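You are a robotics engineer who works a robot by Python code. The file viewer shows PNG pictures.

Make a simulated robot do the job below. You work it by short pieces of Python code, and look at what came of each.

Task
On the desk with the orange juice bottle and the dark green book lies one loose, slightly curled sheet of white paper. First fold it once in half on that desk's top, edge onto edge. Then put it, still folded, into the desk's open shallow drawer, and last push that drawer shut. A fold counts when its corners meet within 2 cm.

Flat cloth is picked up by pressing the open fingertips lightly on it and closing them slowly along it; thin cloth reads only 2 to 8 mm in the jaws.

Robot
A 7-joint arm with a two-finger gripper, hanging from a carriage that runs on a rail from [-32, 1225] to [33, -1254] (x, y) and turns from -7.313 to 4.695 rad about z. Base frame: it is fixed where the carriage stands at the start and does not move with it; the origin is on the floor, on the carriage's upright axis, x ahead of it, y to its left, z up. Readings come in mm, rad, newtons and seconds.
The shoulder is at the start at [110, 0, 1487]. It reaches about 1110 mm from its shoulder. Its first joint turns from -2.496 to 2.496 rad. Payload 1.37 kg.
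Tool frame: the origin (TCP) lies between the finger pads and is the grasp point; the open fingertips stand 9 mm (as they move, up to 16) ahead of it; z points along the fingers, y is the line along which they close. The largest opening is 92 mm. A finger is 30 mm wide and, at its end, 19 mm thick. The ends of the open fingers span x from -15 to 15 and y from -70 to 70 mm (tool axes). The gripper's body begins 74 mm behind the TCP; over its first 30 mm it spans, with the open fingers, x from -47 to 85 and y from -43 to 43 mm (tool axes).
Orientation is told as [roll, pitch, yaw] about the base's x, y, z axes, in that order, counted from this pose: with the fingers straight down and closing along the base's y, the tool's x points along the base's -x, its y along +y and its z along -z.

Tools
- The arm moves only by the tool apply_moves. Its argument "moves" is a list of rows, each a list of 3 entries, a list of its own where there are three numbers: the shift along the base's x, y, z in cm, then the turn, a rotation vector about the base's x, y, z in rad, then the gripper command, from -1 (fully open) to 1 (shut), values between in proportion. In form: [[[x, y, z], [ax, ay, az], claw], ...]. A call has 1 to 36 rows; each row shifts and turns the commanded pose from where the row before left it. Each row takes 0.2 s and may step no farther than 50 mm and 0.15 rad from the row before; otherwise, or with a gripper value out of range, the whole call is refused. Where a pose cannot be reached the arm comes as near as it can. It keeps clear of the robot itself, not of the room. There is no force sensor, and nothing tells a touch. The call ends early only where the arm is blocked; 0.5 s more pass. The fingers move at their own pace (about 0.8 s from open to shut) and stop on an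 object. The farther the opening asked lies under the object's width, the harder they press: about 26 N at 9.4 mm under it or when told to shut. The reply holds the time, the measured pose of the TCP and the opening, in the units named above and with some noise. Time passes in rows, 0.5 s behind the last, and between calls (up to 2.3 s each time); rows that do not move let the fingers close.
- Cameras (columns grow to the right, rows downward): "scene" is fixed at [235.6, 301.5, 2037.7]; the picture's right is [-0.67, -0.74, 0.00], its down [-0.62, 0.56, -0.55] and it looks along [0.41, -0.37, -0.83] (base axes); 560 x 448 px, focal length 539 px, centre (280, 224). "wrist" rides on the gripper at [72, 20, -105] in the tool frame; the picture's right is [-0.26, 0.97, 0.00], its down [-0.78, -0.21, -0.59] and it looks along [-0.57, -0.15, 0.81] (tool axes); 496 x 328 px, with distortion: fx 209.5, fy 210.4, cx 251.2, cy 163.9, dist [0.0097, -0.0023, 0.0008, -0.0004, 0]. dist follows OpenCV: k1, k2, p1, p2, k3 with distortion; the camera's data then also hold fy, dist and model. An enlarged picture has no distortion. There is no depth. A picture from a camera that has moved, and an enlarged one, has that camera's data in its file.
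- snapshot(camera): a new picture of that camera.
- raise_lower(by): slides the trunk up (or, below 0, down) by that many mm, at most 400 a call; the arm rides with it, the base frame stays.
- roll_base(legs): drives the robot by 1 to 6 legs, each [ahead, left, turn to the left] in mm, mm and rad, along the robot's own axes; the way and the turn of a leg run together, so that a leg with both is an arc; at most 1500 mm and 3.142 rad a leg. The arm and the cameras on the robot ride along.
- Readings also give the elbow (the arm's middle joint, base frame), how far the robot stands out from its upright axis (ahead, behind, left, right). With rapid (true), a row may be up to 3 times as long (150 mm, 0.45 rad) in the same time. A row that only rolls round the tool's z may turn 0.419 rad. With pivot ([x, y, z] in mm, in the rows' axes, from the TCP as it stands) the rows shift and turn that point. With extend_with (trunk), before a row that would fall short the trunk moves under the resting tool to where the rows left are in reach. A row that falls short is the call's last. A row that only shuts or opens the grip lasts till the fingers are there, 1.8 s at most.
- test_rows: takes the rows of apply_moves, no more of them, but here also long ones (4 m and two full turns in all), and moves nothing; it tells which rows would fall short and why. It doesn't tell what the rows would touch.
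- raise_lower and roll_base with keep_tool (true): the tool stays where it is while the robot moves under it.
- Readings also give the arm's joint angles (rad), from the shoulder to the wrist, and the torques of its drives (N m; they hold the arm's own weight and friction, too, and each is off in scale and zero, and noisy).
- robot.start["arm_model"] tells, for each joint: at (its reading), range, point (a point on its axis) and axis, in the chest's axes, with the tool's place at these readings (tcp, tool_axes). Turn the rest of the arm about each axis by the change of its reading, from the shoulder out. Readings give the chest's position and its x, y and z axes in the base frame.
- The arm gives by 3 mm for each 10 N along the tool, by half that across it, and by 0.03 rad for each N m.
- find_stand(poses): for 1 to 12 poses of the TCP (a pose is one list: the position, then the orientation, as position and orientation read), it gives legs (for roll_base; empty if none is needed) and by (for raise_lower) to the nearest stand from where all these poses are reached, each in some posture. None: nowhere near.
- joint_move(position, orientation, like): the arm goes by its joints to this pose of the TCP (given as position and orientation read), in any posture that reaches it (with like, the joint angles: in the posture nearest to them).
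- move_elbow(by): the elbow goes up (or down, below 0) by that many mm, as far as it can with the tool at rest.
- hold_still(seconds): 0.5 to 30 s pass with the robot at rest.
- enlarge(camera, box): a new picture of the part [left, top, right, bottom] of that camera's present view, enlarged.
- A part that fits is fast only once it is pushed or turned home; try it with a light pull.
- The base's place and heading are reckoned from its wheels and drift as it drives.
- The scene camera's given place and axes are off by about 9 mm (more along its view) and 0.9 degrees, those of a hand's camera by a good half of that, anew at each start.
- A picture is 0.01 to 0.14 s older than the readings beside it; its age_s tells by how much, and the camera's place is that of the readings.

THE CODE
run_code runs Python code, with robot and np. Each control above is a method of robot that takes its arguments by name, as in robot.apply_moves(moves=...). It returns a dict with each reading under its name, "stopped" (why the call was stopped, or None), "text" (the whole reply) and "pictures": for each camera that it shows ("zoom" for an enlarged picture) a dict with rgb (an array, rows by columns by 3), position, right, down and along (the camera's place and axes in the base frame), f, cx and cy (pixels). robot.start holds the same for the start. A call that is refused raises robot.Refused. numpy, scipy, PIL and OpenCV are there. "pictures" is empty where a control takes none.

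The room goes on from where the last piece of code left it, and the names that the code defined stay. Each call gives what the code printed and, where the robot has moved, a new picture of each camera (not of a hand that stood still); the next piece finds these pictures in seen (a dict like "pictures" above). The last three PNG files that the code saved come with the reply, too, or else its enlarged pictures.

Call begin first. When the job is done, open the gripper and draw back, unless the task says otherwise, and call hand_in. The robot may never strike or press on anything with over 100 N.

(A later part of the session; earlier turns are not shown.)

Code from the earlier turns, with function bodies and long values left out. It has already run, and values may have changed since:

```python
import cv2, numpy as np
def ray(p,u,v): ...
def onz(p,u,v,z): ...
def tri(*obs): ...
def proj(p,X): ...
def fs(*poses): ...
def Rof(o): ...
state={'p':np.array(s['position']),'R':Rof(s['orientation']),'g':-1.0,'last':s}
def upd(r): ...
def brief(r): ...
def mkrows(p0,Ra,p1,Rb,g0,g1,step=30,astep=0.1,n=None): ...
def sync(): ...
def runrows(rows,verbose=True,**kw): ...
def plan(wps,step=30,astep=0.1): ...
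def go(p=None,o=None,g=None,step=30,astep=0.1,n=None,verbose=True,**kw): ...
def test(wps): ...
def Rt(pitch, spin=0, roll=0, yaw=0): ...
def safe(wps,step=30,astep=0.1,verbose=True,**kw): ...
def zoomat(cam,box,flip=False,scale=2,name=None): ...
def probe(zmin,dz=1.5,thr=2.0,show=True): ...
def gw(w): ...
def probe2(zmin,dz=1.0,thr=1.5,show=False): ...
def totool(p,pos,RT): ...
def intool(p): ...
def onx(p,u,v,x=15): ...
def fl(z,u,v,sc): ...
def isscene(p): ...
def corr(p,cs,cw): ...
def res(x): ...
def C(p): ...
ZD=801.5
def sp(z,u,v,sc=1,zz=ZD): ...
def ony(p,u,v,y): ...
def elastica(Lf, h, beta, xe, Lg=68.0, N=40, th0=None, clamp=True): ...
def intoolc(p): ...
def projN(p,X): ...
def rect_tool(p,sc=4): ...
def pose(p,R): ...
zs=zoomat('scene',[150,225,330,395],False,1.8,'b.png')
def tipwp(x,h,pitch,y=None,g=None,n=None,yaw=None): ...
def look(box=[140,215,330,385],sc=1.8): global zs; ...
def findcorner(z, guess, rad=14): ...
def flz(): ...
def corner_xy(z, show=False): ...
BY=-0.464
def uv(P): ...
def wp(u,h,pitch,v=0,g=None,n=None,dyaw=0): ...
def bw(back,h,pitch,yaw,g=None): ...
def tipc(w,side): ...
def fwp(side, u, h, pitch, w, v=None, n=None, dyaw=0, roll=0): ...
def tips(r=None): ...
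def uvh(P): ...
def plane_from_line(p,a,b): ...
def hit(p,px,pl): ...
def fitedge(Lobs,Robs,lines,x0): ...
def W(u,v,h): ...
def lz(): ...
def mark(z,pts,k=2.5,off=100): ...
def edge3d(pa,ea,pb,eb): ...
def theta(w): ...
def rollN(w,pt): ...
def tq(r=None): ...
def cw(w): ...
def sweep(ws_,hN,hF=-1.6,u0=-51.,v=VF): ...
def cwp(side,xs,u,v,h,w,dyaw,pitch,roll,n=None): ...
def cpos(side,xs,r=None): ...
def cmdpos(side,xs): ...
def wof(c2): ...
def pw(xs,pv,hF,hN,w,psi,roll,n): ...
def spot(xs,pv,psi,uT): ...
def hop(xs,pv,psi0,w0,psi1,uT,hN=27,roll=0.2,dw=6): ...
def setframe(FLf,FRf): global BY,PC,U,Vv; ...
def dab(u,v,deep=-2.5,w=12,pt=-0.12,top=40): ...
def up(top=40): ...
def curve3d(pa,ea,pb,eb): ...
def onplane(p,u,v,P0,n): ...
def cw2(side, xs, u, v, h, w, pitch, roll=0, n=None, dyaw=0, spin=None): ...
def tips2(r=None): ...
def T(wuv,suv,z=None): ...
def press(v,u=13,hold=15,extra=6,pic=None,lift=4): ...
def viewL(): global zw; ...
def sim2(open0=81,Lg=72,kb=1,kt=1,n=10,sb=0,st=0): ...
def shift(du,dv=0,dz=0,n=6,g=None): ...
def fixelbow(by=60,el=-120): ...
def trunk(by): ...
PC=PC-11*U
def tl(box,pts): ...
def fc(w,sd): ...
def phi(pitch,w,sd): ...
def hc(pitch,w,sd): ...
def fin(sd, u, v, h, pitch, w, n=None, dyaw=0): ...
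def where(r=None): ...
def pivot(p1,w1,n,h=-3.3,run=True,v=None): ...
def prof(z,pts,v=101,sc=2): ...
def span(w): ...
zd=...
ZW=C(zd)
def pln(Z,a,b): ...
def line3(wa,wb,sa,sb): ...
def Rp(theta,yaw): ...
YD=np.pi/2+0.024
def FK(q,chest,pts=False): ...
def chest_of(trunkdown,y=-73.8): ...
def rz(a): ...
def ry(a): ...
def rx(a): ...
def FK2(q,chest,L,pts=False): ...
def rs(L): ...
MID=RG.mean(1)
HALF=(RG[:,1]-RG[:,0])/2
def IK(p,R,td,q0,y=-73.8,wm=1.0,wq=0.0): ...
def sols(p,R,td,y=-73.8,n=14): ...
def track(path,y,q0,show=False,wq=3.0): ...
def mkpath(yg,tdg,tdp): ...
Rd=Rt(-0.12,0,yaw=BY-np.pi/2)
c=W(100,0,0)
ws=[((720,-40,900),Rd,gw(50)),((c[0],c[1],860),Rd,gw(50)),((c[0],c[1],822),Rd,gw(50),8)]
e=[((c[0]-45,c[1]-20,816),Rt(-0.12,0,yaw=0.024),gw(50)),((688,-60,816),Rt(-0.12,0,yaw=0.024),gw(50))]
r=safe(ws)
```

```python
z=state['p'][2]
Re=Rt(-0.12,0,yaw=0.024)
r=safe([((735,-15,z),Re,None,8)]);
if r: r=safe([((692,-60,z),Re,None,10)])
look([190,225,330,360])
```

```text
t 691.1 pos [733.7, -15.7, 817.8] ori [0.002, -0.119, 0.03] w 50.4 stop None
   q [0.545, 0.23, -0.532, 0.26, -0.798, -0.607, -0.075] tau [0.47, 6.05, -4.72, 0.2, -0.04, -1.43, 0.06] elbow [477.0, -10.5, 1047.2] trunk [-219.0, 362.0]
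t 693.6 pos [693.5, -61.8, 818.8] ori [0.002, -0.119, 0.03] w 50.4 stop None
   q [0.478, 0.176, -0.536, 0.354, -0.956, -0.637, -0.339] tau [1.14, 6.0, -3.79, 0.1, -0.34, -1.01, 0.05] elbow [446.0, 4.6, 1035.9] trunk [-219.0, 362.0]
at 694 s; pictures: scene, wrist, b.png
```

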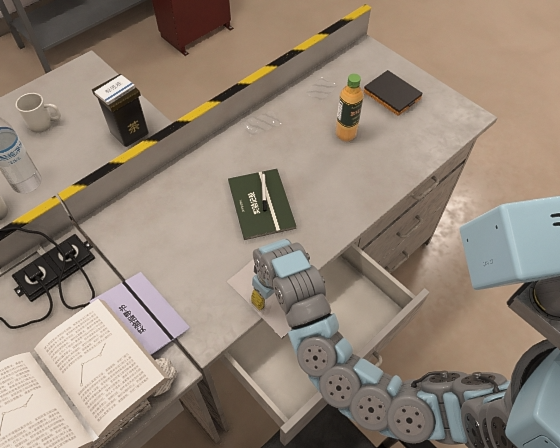

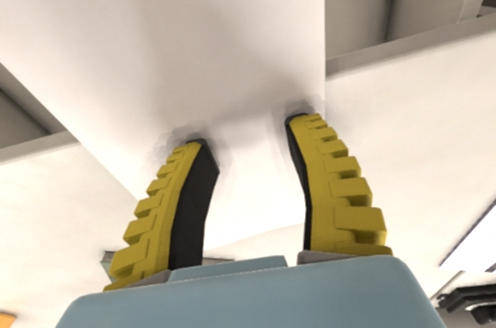

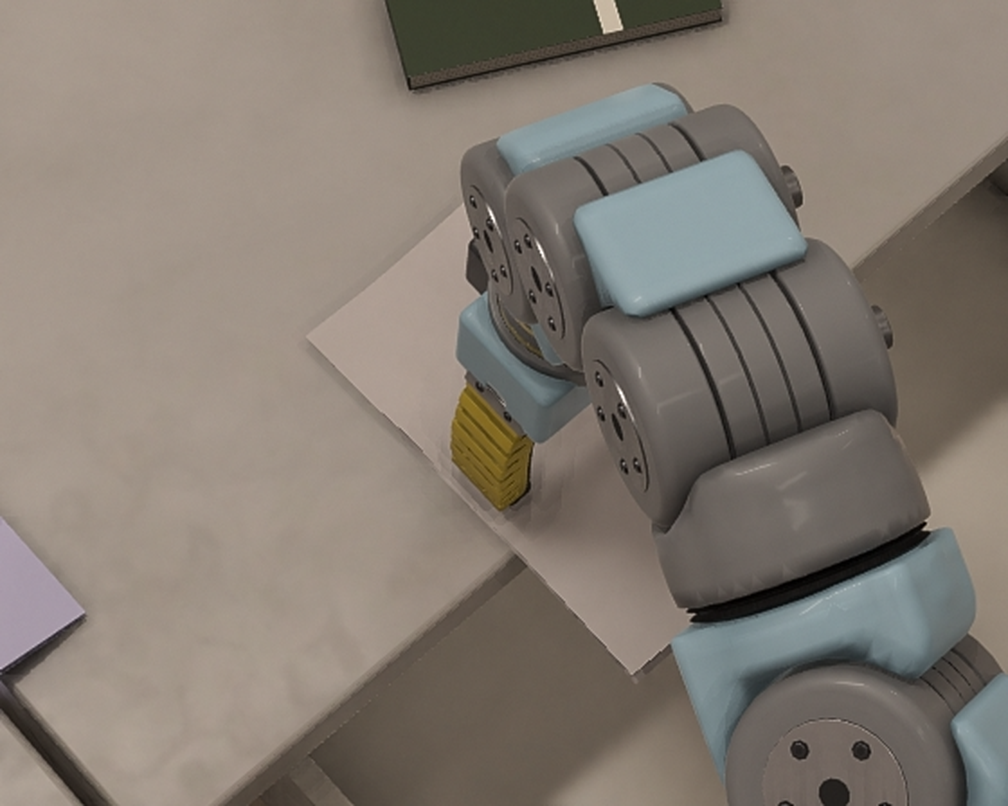

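```python
r=safe([((692,-60,845),Re,None,10),((680,-60,890),Rt(-0.3,0),None,4)])
if r:
    trunk(90)
    r=safe([((600,-85,885),Rt(-0.5,0),-1),((545,-85,860),Rt(-0.55,0),-1)])
if r:
    zw=zoomat('wrist',[150,60,380,212],True,2,'c.png')
    look([200,230,330,350])
```

```text
t 696.8 pos [679.7, -61.8, 890.7] ori [0.001, -0.3, 0.004] w 50.4 stop None
   q [0.257, 0.168, -0.557, 0.471, -1.114, -0.644, -0.518] tau [0.12, 10.78, -4.46, 1.76, 0.37, 0.23, 0.01] elbow [420.5, 51.1, 1061.8] trunk [-219.0, 362.0]
t 698.8 pos [679.0, -62.1, 890.3] ori [0.002, -0.297, 0.002] w 50.4 stop None
   q [0.379, 0.112, -0.557, 0.422, -1.012, -0.564, -0.464] tau [0.68, 10.41, -6.42, 3.38, 0.3, 0.31, 0.0] elbow [400.2, 36.3, 1103.1] trunk [-309.0, 272.0]
t 700.4 pos [547.5, -85.0, 857.8] ori [-0.006, -0.549, 0.002] w 91.9 stop None
   q [-0.009, -0.042, -0.504, 0.627, -0.728, -0.51, -0.745] tau [1.15, 6.72, -1.15, 4.11, 0.89, 0.46, 0.04] elbow [247.1, 63.5, 1040.6] trunk [-309.0, 272.0]
at 700 s; pictures: scene, wrist, c.png, b.png
```

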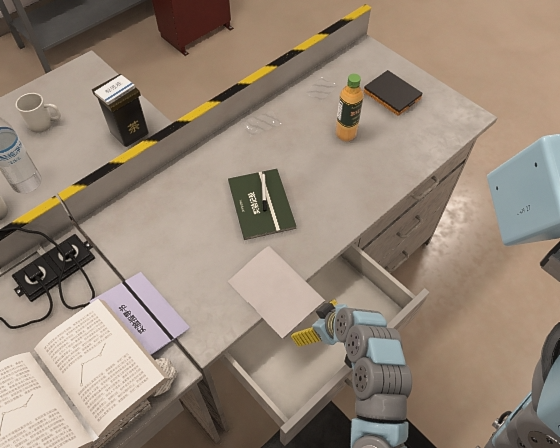

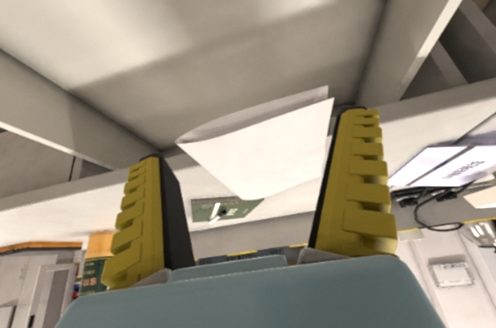

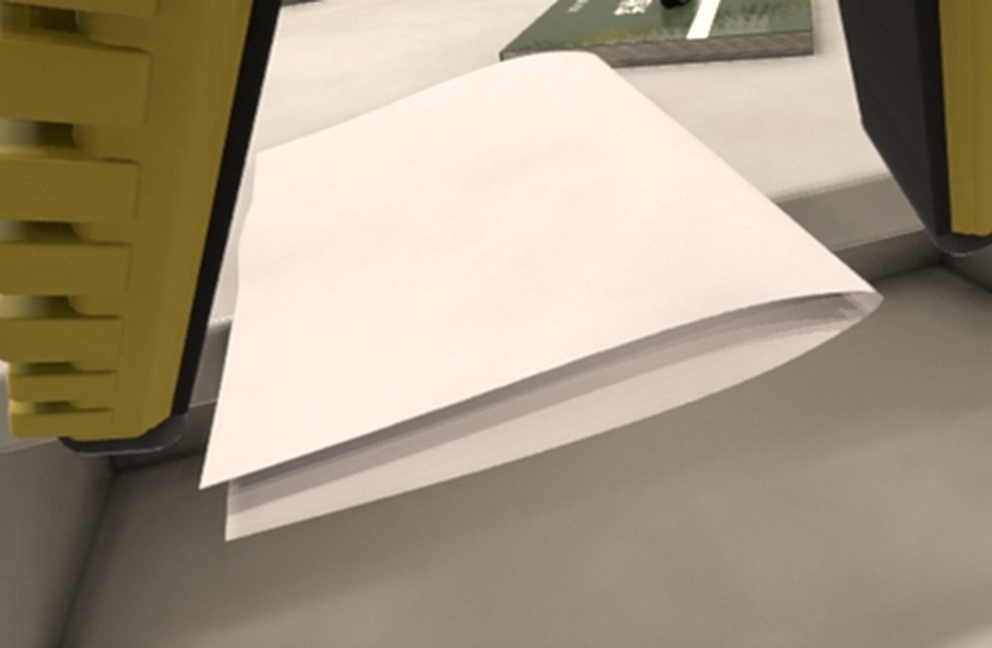

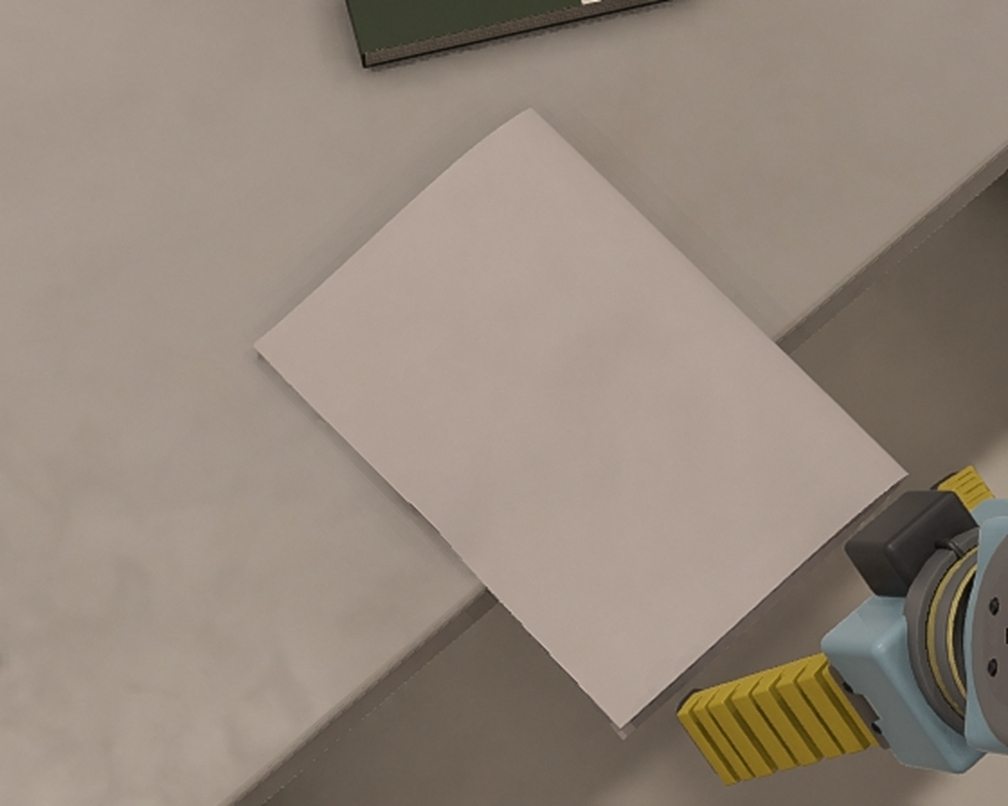

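```python
a=T((201,489),(620,728));b=T((226,541),(624,740));c=T((882,298),(908,474));d=T((257,152),(254,345))
print('flapL',a,'lowerL',b,'foldL',c,'flapR',d,'gap',np.linalg.norm(a[0]-b[0]),sep='\n')
print('foldR',sp(zs,531,108,1.8,ZD+13))
r=safe([((530,-85,910),Rt(-0.8,0),-1)])
```

```text
flapL
(array([587.6, -14.1, 802.3]), [0.1, 0.1])
lowerL
(array([586.9, -15.5, 789.4]), [0.1, 0.1])
foldL
(array([ 589.6, -159.7,  807.3]), [0.2, 0.2])
flapR
(array([793.5,  -9.6, 806.7]), [0.0, 0.0])
gap
13.021148448551518
foldR [ 799.8 -154.7  814.5]
NOT RUN: would fall short: row 1, 2, 3 (row 1: joint 3, 4 at its end (1 is at the shoulder); short by 8.0 mm and 0.035 rad; the last pose is in reach with the trunk moved by 50.0 mm; with extend_with the robot looks for a place from which the rows are in reach)
at 700 s; pictures: scene, wrist
```

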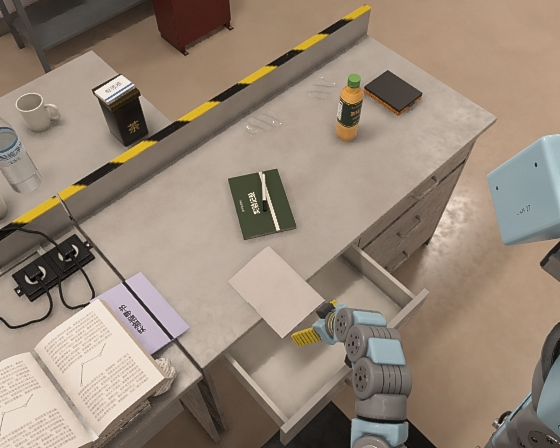

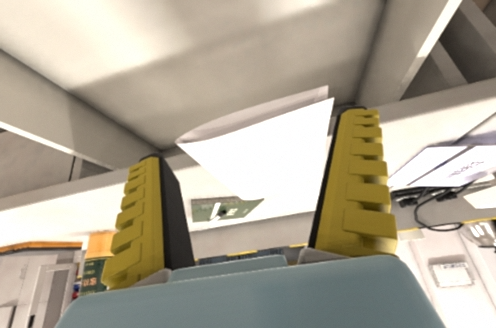

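```python
g=state['g']
r=upd(robot.raise_lower(by=75));brief(r)
r=upd(robot.roll_base(legs=[[5.3,-203,0]]));print(r['text']);sync();state['g']=g
pre=((535,-88,835),Rp(0.32,0.024),gw(45))
ws=[((540,-200,920),Rt(-0.9,-0.8),gw(45)),((530,-110,890),Rp(0.32,0.024),gw(45)),pre]
G2=[((622,-86,800),Rp(0.32,0.024),None),((610,-86,880),Rp(0.32,0.024),None),((586,-98,880),Rp(0.4,YD/2),None),((562,-110,880),Rp(0.48,YD),None),((562,-110,770),Rp(0.6,YD),None)]
print(test(ws+G2))
```

```text
t 701.8 pos [547.2, -85.2, 933.7] ori [-0.008, -0.547, 0.004] w 91.9 stop None
   q [-0.005, -0.044, -0.499, 0.625, -0.721, -0.51, -0.737] tau [0.09, 7.37, -1.34, 3.14, 0.9, 0.59, 0.04] elbow [243.7, 64.2, 1118.6] trunk [-384.0, 197.0]
time: 703.6
position: [552.7, -289.0, 934.1]
orientation: [-0.008, -0.547, 0.006]
width: 91.9
joint angles: [-0.005, -0.044, -0.499, 0.625, -0.719, -0.51, -0.737]
joint torques: [0.36, 7.29, -1.29, 2.96, 0.93, 0.44, 0.07]
elbow: [247.6, -139.6, 1115.5]
trunk travel left (down, up): [-385.0, 196.0]
robot x, y, heading: [8.2, -281.9, 0.003]
stands out: [565.0, 140.0, 233.0, 120.0]
chest position: [6.9, -279.8, 1468.1]
chest axes: [[1.0, 0.0028, 0.0], [-0.0028, 1.0, 0.0], [0.0, 0.0, 1.0]]
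every row is in reach
at 704 s; pictures: scene, wrist
```

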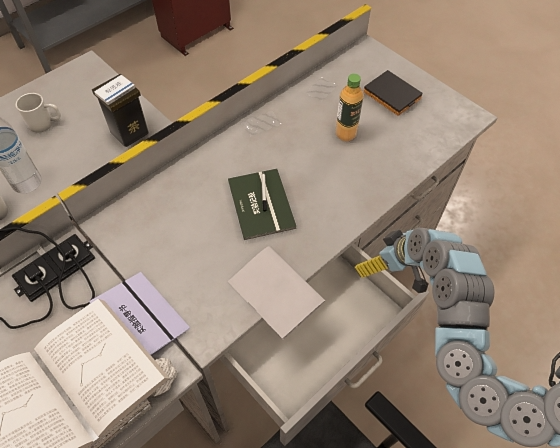

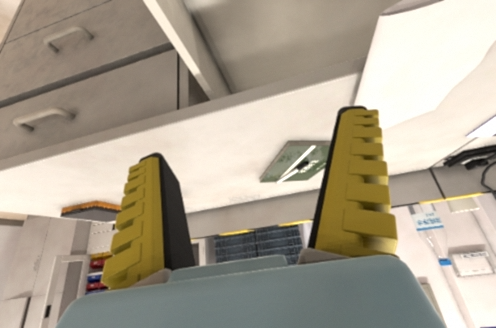

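```python
r=safe(ws)
if r:
    zw=zoomat('wrist',[60,10,440,261],True,2,'c.png')
    look([215,245,395,400])
```

```text
t 708.1 pos [534.9, -88.4, 835.2] ori [1.25, 0.0, -1.552] w 45.5 stop None
   q [-0.122, -0.12, -0.335, 0.37, 0.297, 0.063, 0.642] tau [1.06, 5.11, -4.56, 4.83, -0.46, 1.08, 0.02] elbow [93.8, -129.5, 1004.7] trunk [-385.0, 196.0]
at 708 s; pictures: scene, wrist, c.png, b.png
```

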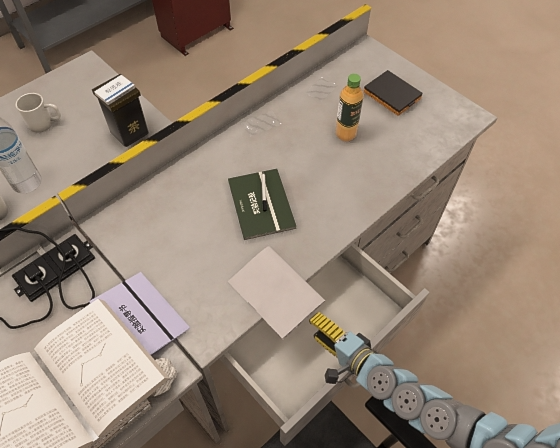

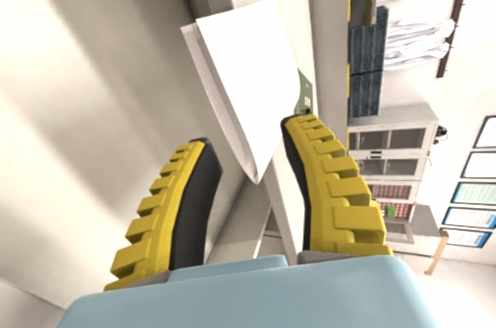

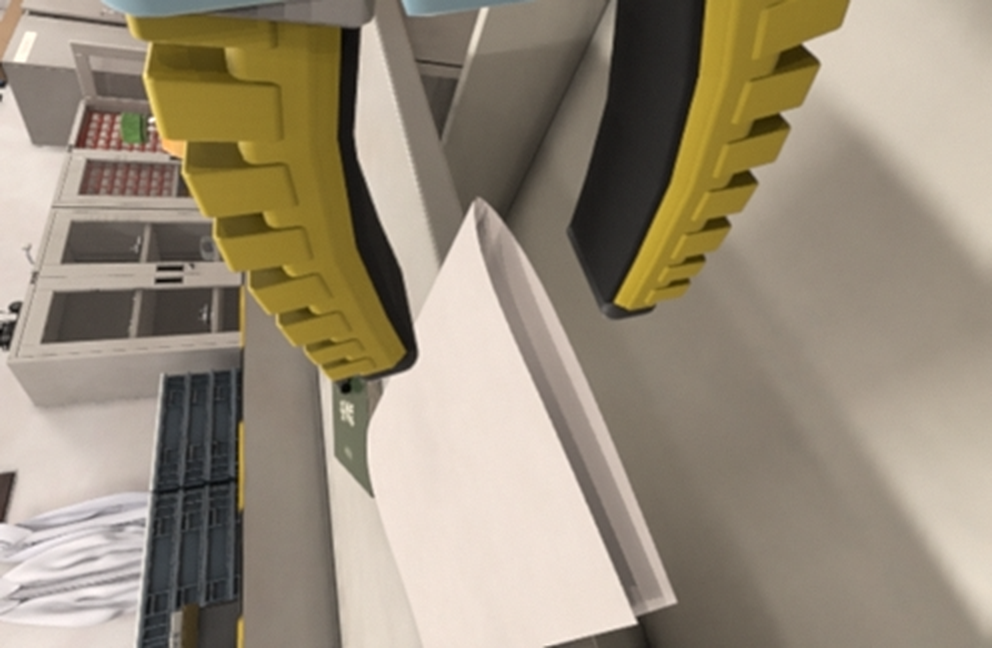

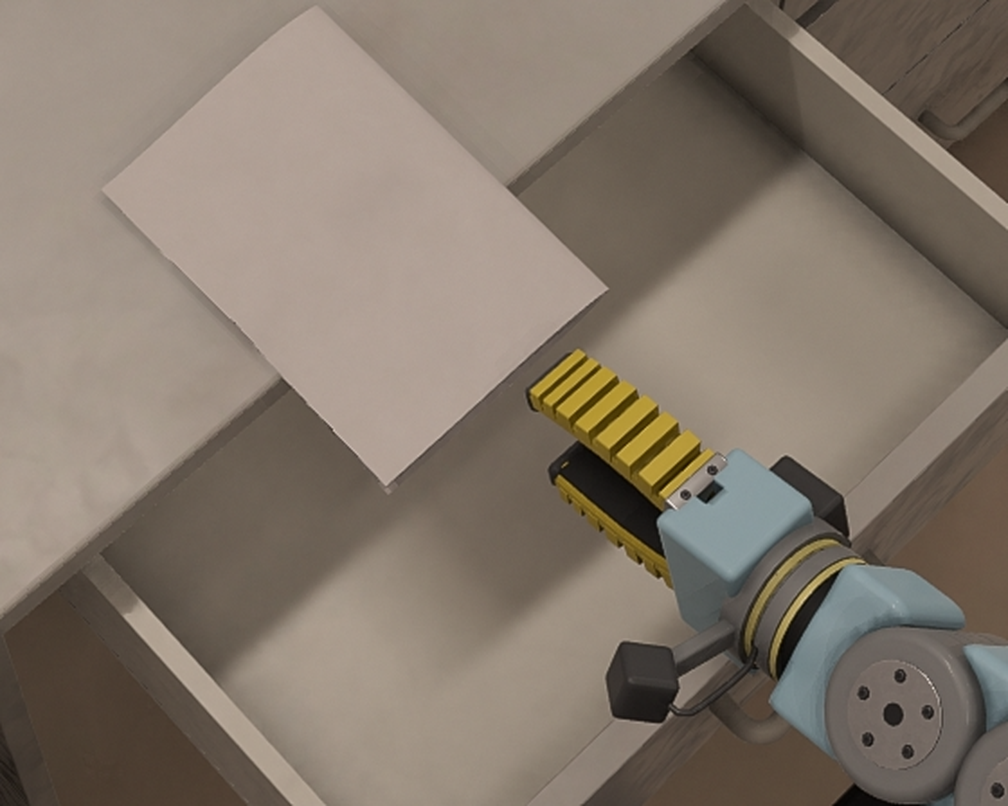

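```python
print('flapL',T((636,624),(384,486)));print('lowerL',T((677,602),(389,493)));print('foldL',T((478,199),(608,289)))
Z=C(zw)
for p in [(677,602),(630,480),(595,400),(560,320),(520,245),(636,624),(585,500),(540,385),(505,300),(480,240)]:
    print(p,np.round(onx(Z,*fl(zw,*p,2),588.5)))
```

```text
flapL (array([588.7, -14.1, 799.7]), [0.0, 0.0])
lowerL (array([588.2, -16.3, 786.3]), [0.7, 0.7])
foldL (array([ 590.5, -160.3,  804.8]), [0.1, 0.1])
(677, 602) [588. -16. 786.]
(630, 480) [588. -47. 786.]
(595, 400) [588. -72. 788.]
(560, 320) [ 588. -102.  789.]
(520, 245) [ 588. -135.  795.]
(636, 624) [588. -14. 800.]
(585, 500) [588. -44. 803.]
(540, 385) [588. -79. 805.]
(505, 300) [ 588. -111.  808.]
(480, 240) [ 588. -138.  810.]
at 708 s; pictures: none, as the robot has not moved
```

```python
Rg=Rp(0.27,0.024)
r=safe([((555,-89,803),Rg,gw(45),4),((590,-88,801),Rg,gw(45),4)])
zw=zoomat('wrist',[60,10,440,261],True,2,'c.png')
if r: r=safe([((628,-87,799),Rg,gw(45),6)])
zw=zoomat('wrist',[60,10,440,261],True,2,'d.png')
```

```text
t 710.2 pos [589.9, -90.3, 799.9] ori [1.304, 0.001, -1.552] w 45.5 stop None
   q [-0.112, -0.042, -0.232, 0.279, 0.387, 0.131, 0.771] tau [1.06, 6.0, -4.79, 5.32, -0.73, 0.85, 0.0] elbow [157.4, -154.1, 973.7] trunk [-385.0, 196.0]
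t 711.8 pos [628.1, -88.8, 797.5] ori [1.305, 0.001, -1.552] w 45.5 stop None
   q [-0.075, -0.005, -0.223, 0.248, 0.403, 0.136, 0.777] tau [1.34, 7.4, -5.12, 5.76, -0.68, 0.8, 0.03] elbow [194.9, -152.2, 975.2] trunk [-385.0, 196.0]
at 712 s; pictures: scene, wrist, c.png, d.png
```

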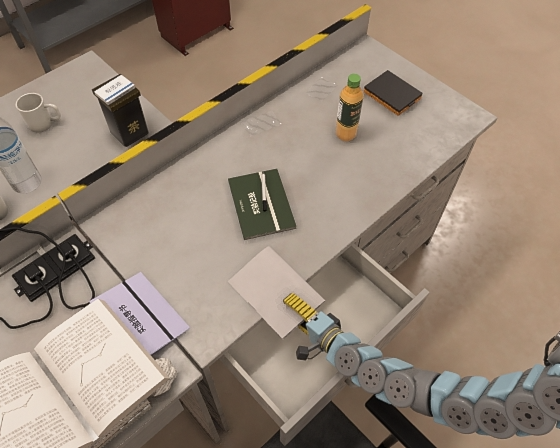

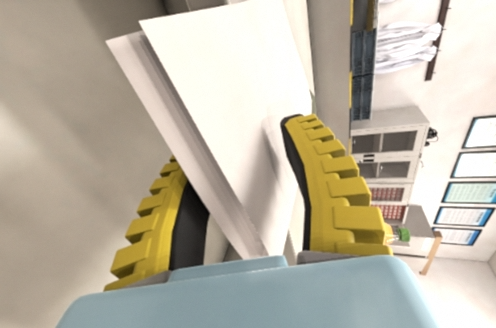

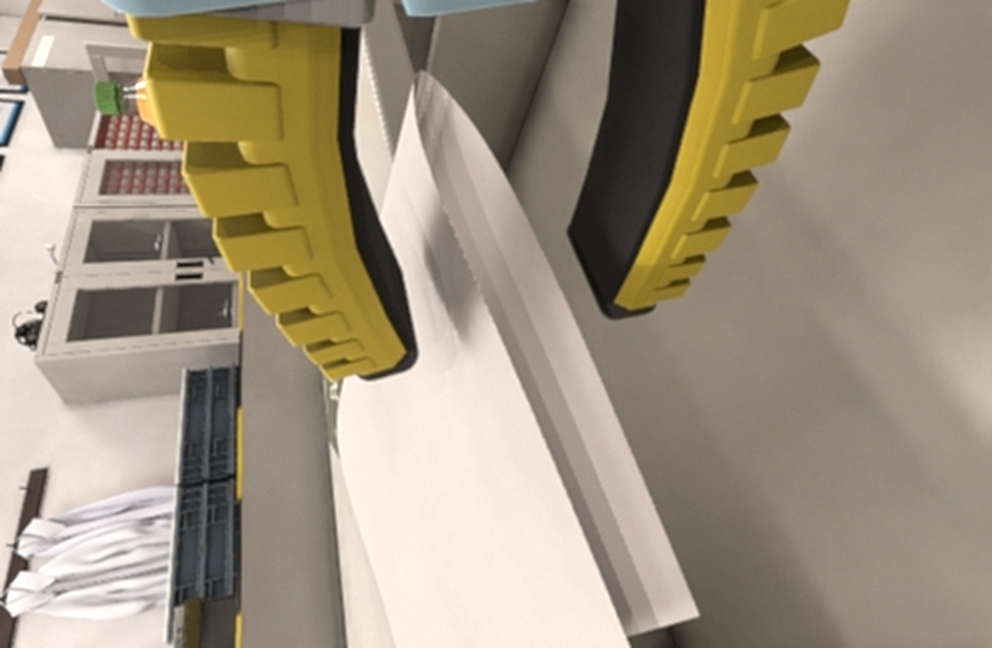

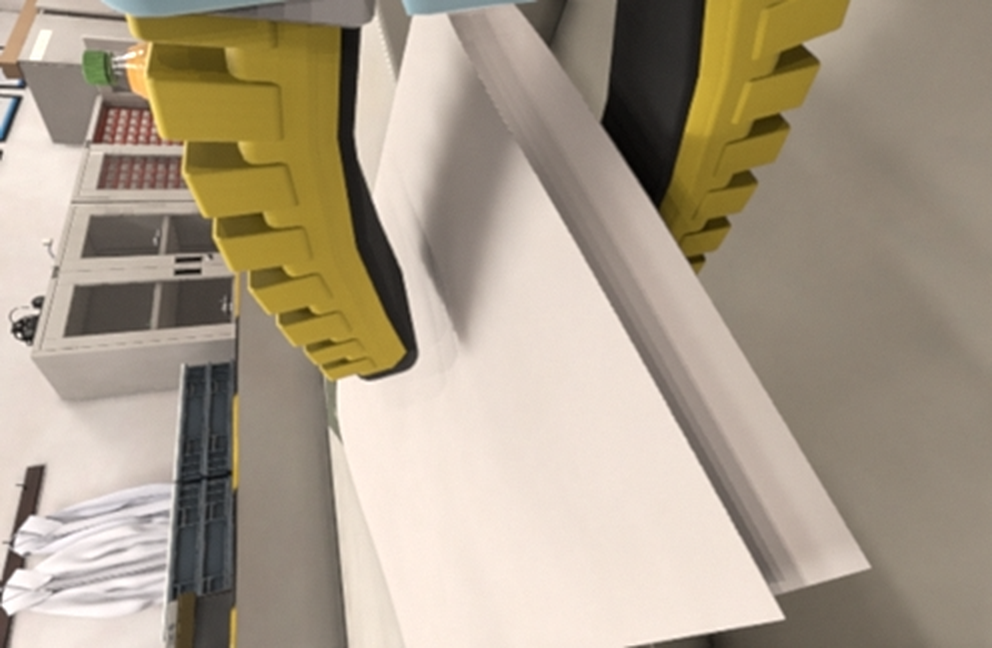

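```python
r=safe([((629,-87,807),Rg,gw(24),4),((630,-87,807),Rg,gw(12),3),(None,None,None,2)])
if r: r=safe([(None,None,gw(6.5),1),(None,None,None,3)])
zw=zoomat('wrist',[60,10,440,261],True,2,'c.png')
look([200,230,350,370])
```

```text
t 714.5 pos [631.7, -89.4, 805.9] ori [1.299, 0.004, -1.553] w 12.9 stop None
   q [-0.054, -0.012, -0.237, 0.26, 0.398, 0.12, 0.745] tau [1.04, 7.42, -5.12, 5.77, -0.62, 0.86, 0.05] elbow [198.4, -148.5, 977.4] trunk [-385.0, 196.0]
t 715.7 pos [631.6, -89.4, 805.8] ori [1.299, 0.004, -1.553] w 7.8 stop None
   q [-0.054, -0.012, -0.237, 0.26, 0.398, 0.12, 0.745] tau [0.84, 6.9, -5.13, 5.98, -0.64, 0.78, 0.05] elbow [198.4, -148.5, 977.4] trunk [-385.0, 196.0]
at 716 s; pictures: scene, wrist, c.png, b.png
```

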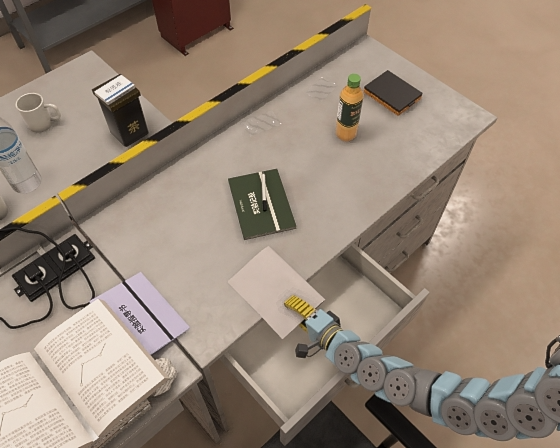

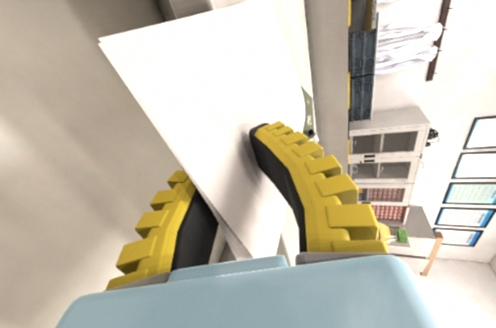

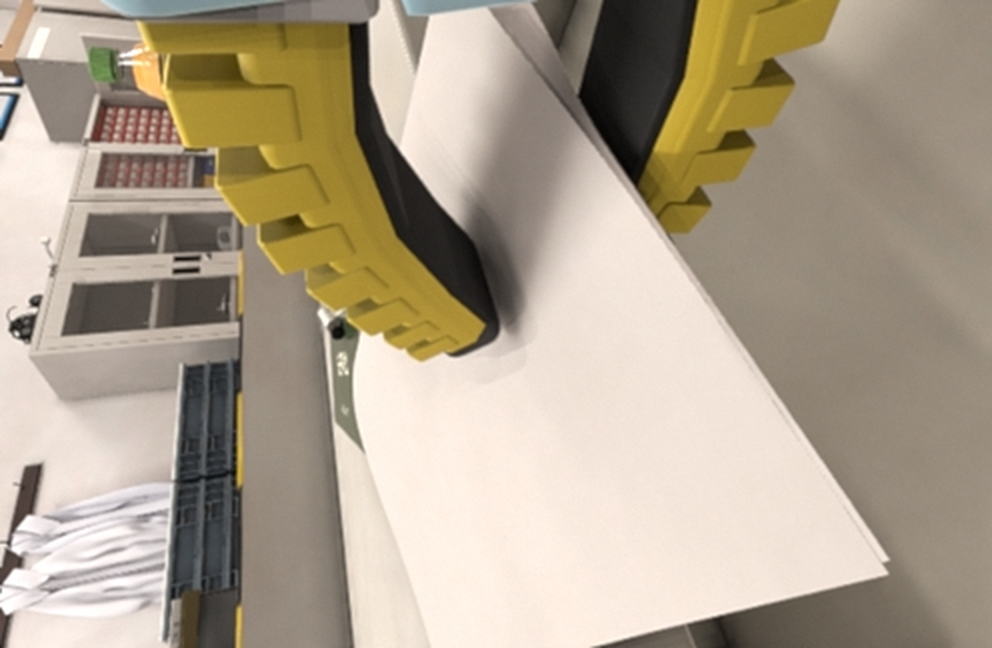

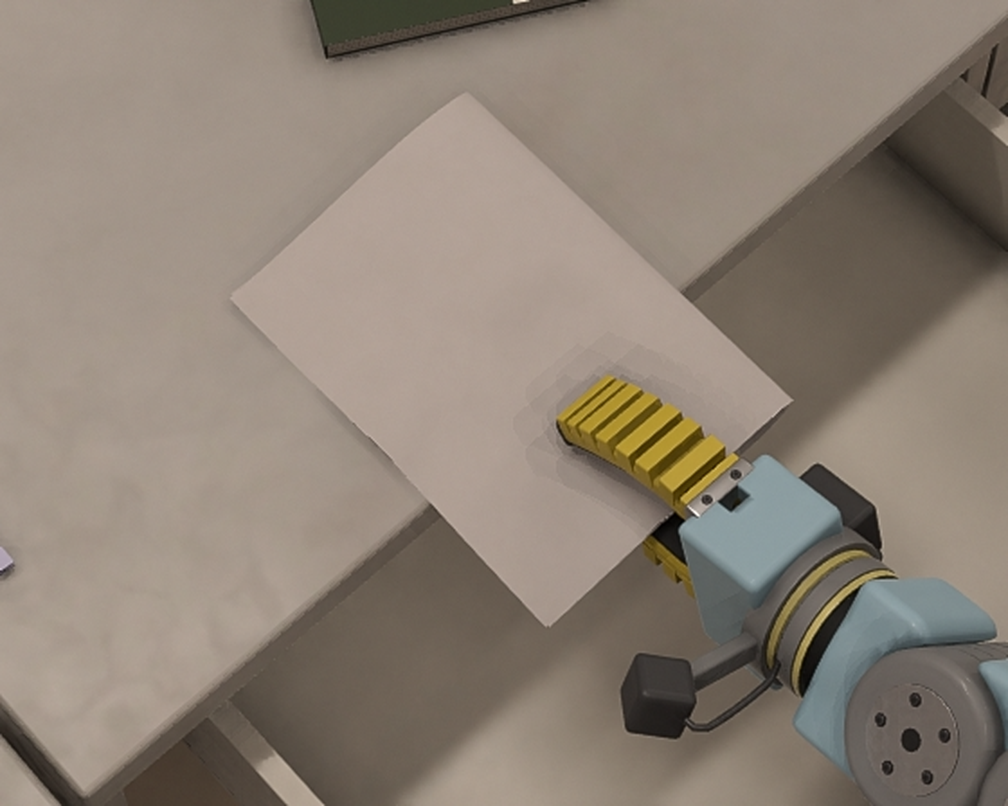

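```python
r=safe([((630,-87,842),Rp(0.1,0.024),None,10)])
zw=zoomat('wrist',[60,0,440,251],True,2,'c.png')
look([200,230,350,370])
```

```text
t 718.2 pos [633.4, -89.3, 843.6] ori [1.473, -0.003, -1.546] w 7.8 stop None
   q [-0.202, -0.003, -0.18, 0.258, 0.389, 0.183, 0.885] tau [0.65, 7.33, -3.5, 6.25, -0.81, 0.93, 0.06] elbow [191.4, -164.7, 970.0] trunk [-385.0, 196.0]
at 718 s; pictures: scene, wrist, c.png, b.png
```

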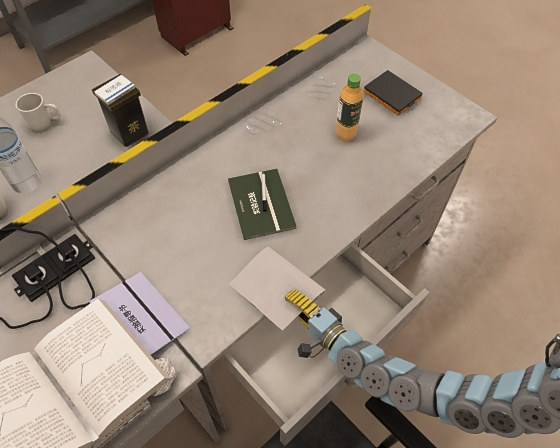

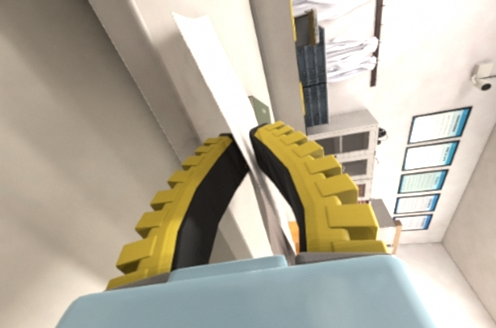

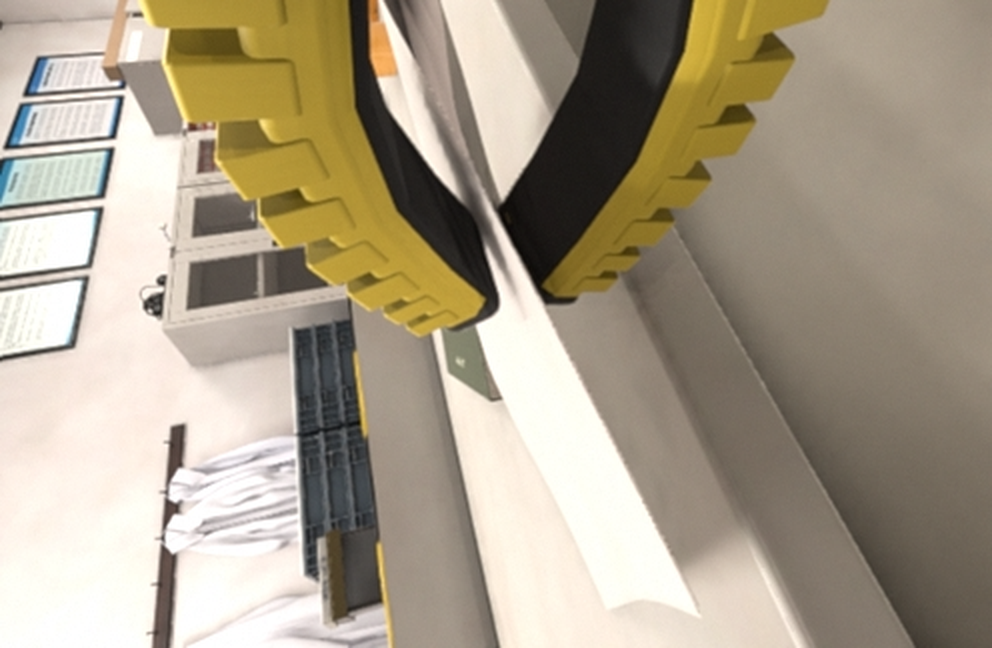

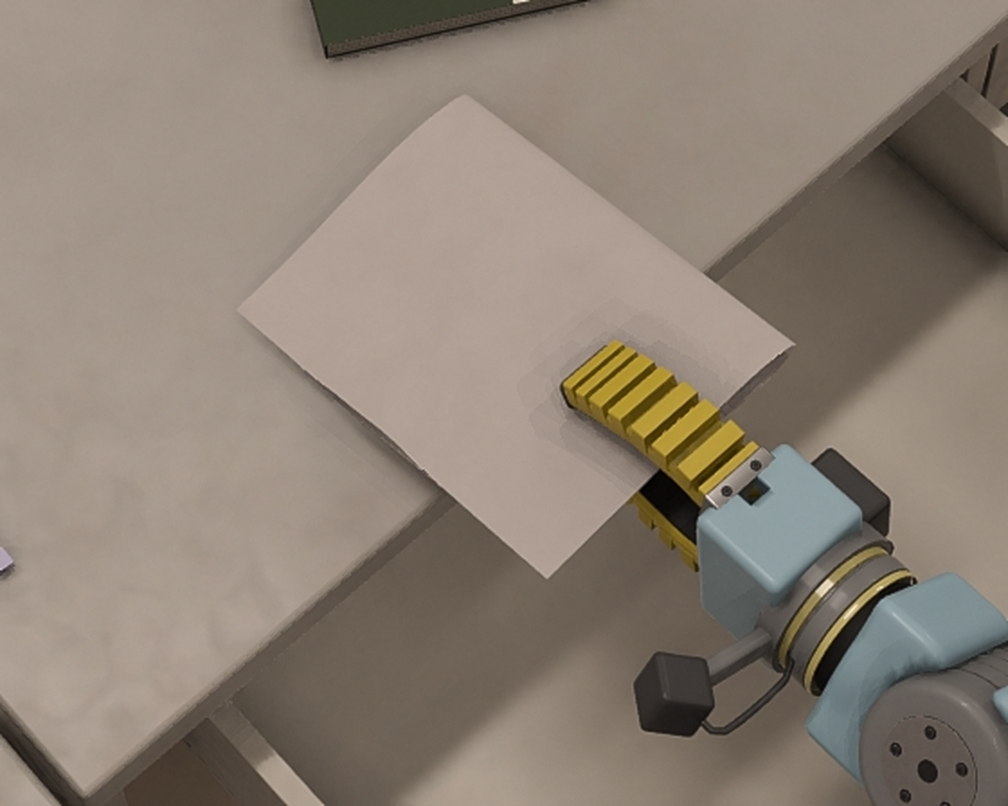

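```python
r=safe([((630,-87,900),Rp(0.05,0.024),None,12)])
zw=zoomat('wrist',[0,0,496,328],True,2,'c.png')
look([200,215,350,355])
```

```text
t 721.1 pos [631.3, -87.2, 900.9] ori [1.52, 0.002, -1.548] w 7.9 stop None
   q [-0.201, -0.033, -0.222, 0.323, 0.358, 0.14, 0.806] tau [0.29, 7.29, -3.62, 6.66, -0.67, 0.88, 0.1] elbow [170.6, -157.6, 983.3] trunk [-385.0, 196.0]
at 721 s; pictures: scene, wrist, c.png, b.png
```

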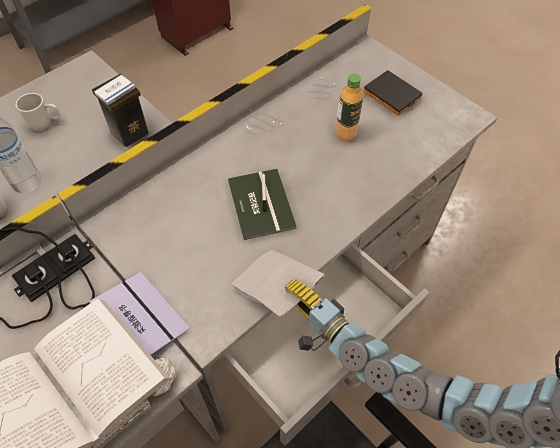

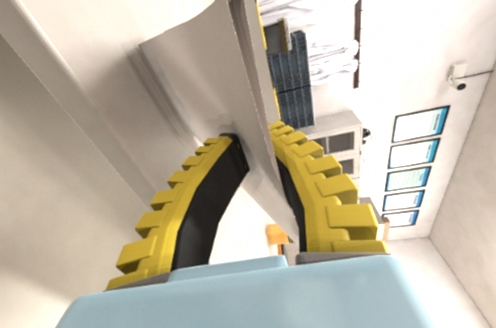

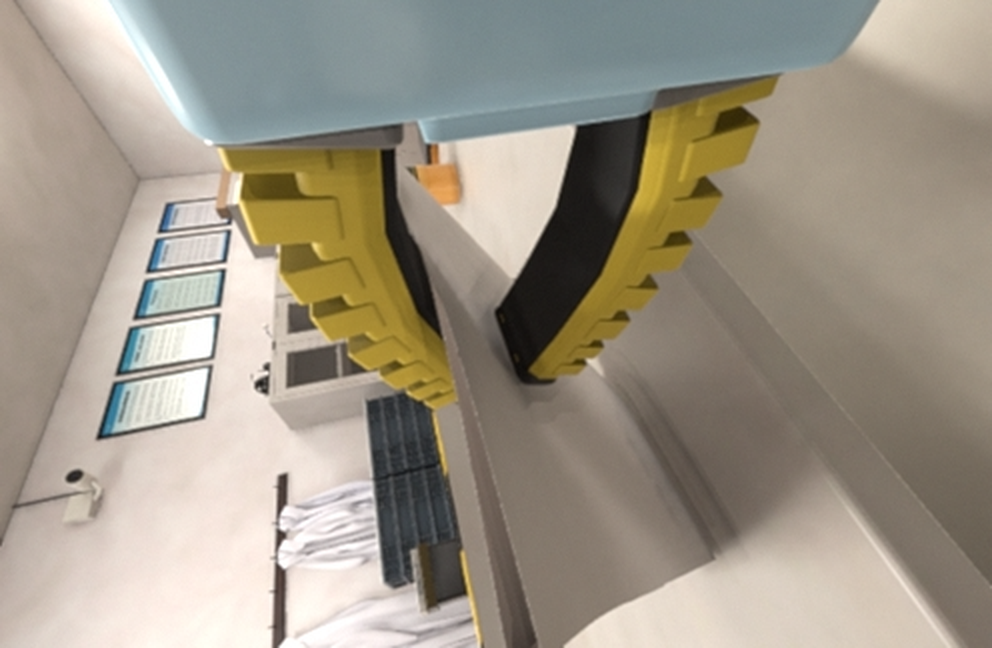

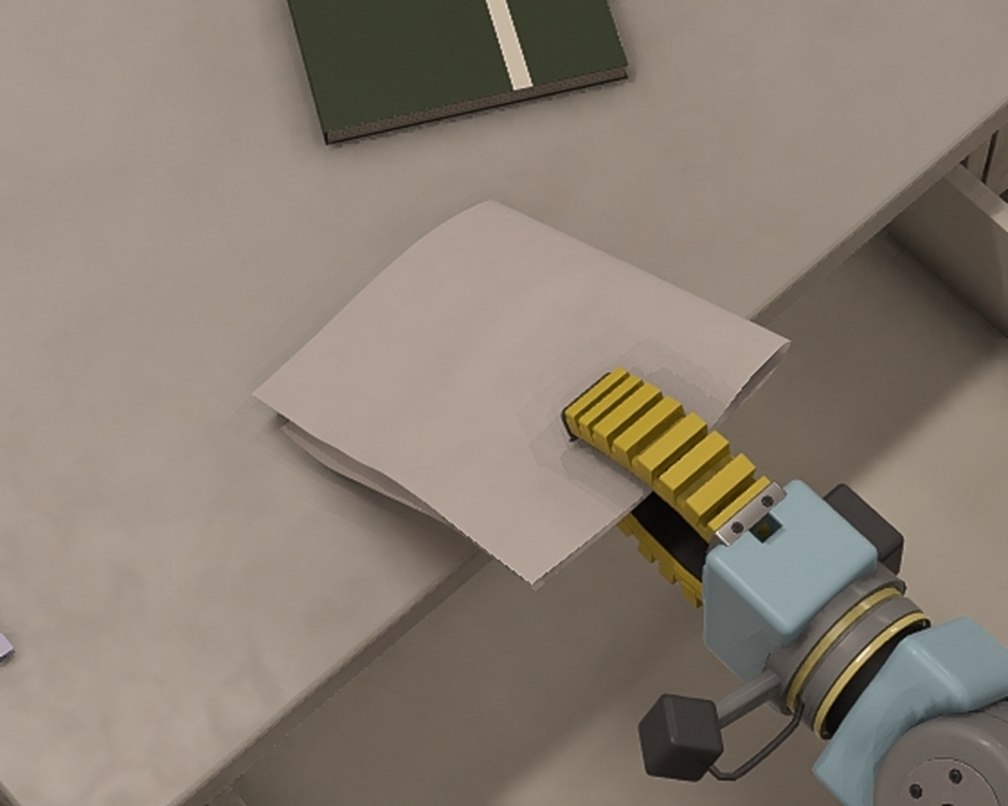

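```python
r=safe([((620,-85,945),Rp(0.0,0.024),None,10)])
zw=zoomat('wrist',[0,0,496,328],True,2,'c.png')
look([200,205,350,345])
print(test([((595,-65,945),Rp(0.0,YD/2),None),((562,-45,945),Rp(0.05,YD),None),((562,-45,860),Rp(0.15,YD),None),((562,-50,790),Rp(0.33,YD),None)]))
```

```text
t 723.7 pos [621.3, -85.3, 944.5] ori [1.575, -0.001, -1.547] w 7.9 stop None
   q [-0.239, -0.052, -0.25, 0.367, 0.326, 0.122, 0.768] tau [0.53, 6.97, -3.46, 5.96, -0.58, 0.78, 0.07] elbow [156.5, -146.7, 993.9] trunk [-385.0, 196.0]
every row is in reach
at 724 s; pictures: scene, wrist, c.png, b.png
```

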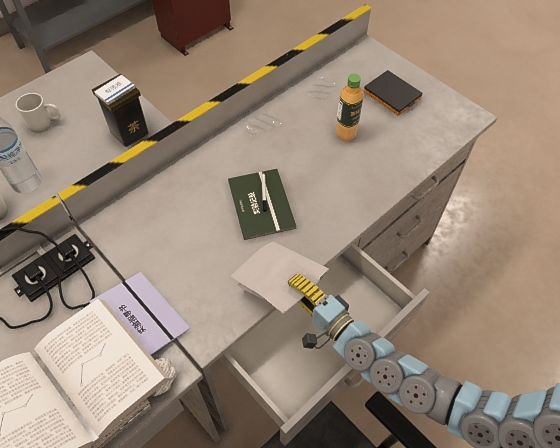

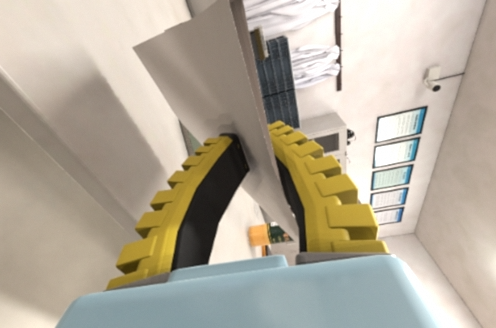

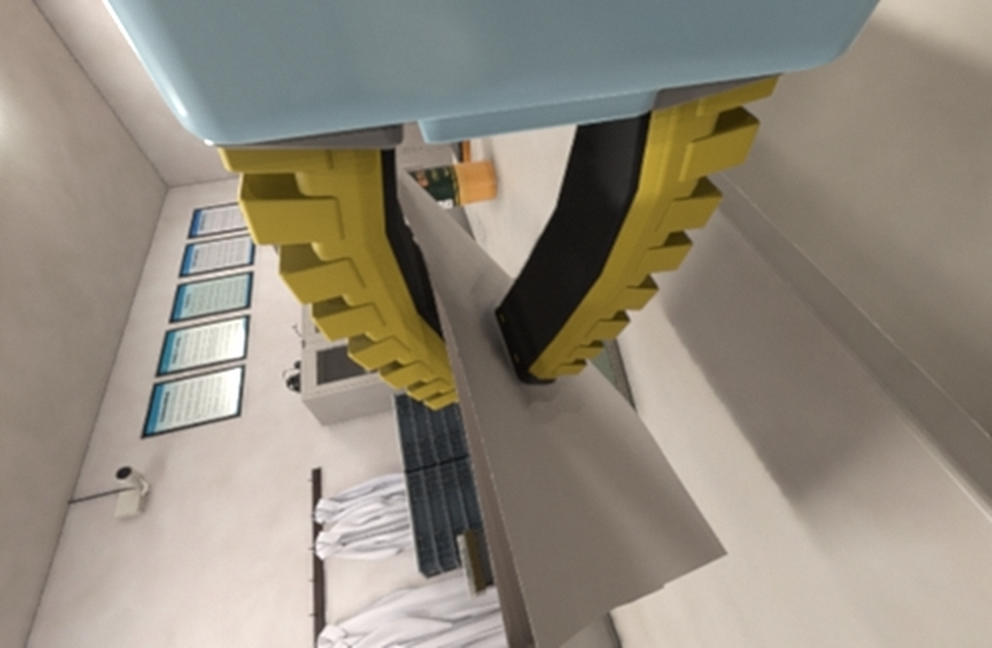

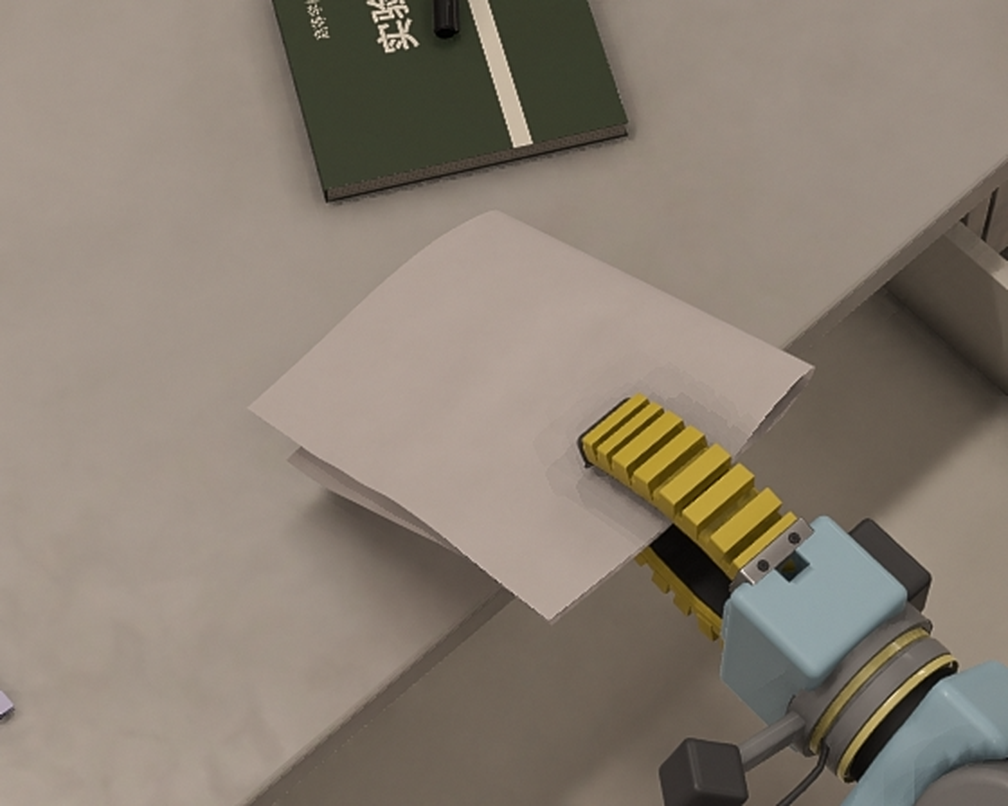

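```python
print('lower far corner',T((726,553),(287,461)))
r=safe([((590,-70,945),Rp(0.0,YD/2),None,14)])
if r: r=safe([((562,-55,945),Rp(0.05,YD),None,14)])
zw=zoomat('wrist',[0,0,496,328],True,2,'c.png')
look([200,260,380,430])
```

```text
lower far corner (array([753.9, -12.7, 842.5]), [0.8, 0.8])
t 726.9 pos [590.8, -70.1, 946.1] ori [1.57, 0.004, -0.776] w 7.9 stop None
   q [-0.867, -0.115, 0.412, 0.358, 0.782, 0.145, 1.651] tau [1.25, 5.41, 6.81, 4.6, -0.01, 1.34, 0.03] elbow [265.3, -394.4, 1027.1] trunk [-385.0, 196.0]
t 730.3 pos [563.1, -54.9, 943.4] ori [1.523, 0.001, 0.02] w 7.9 stop None
   q [-1.806, -0.218, 0.496, 0.101, 0.639, 0.456, 2.442] tau [0.96, -3.0, 10.36, -0.78, 2.17, 0.8, 0.02] elbow [405.3, -394.3, 1096.2] trunk [-385.0, 196.0]
at 731 s; pictures: scene, wrist, c.png, b.png
```

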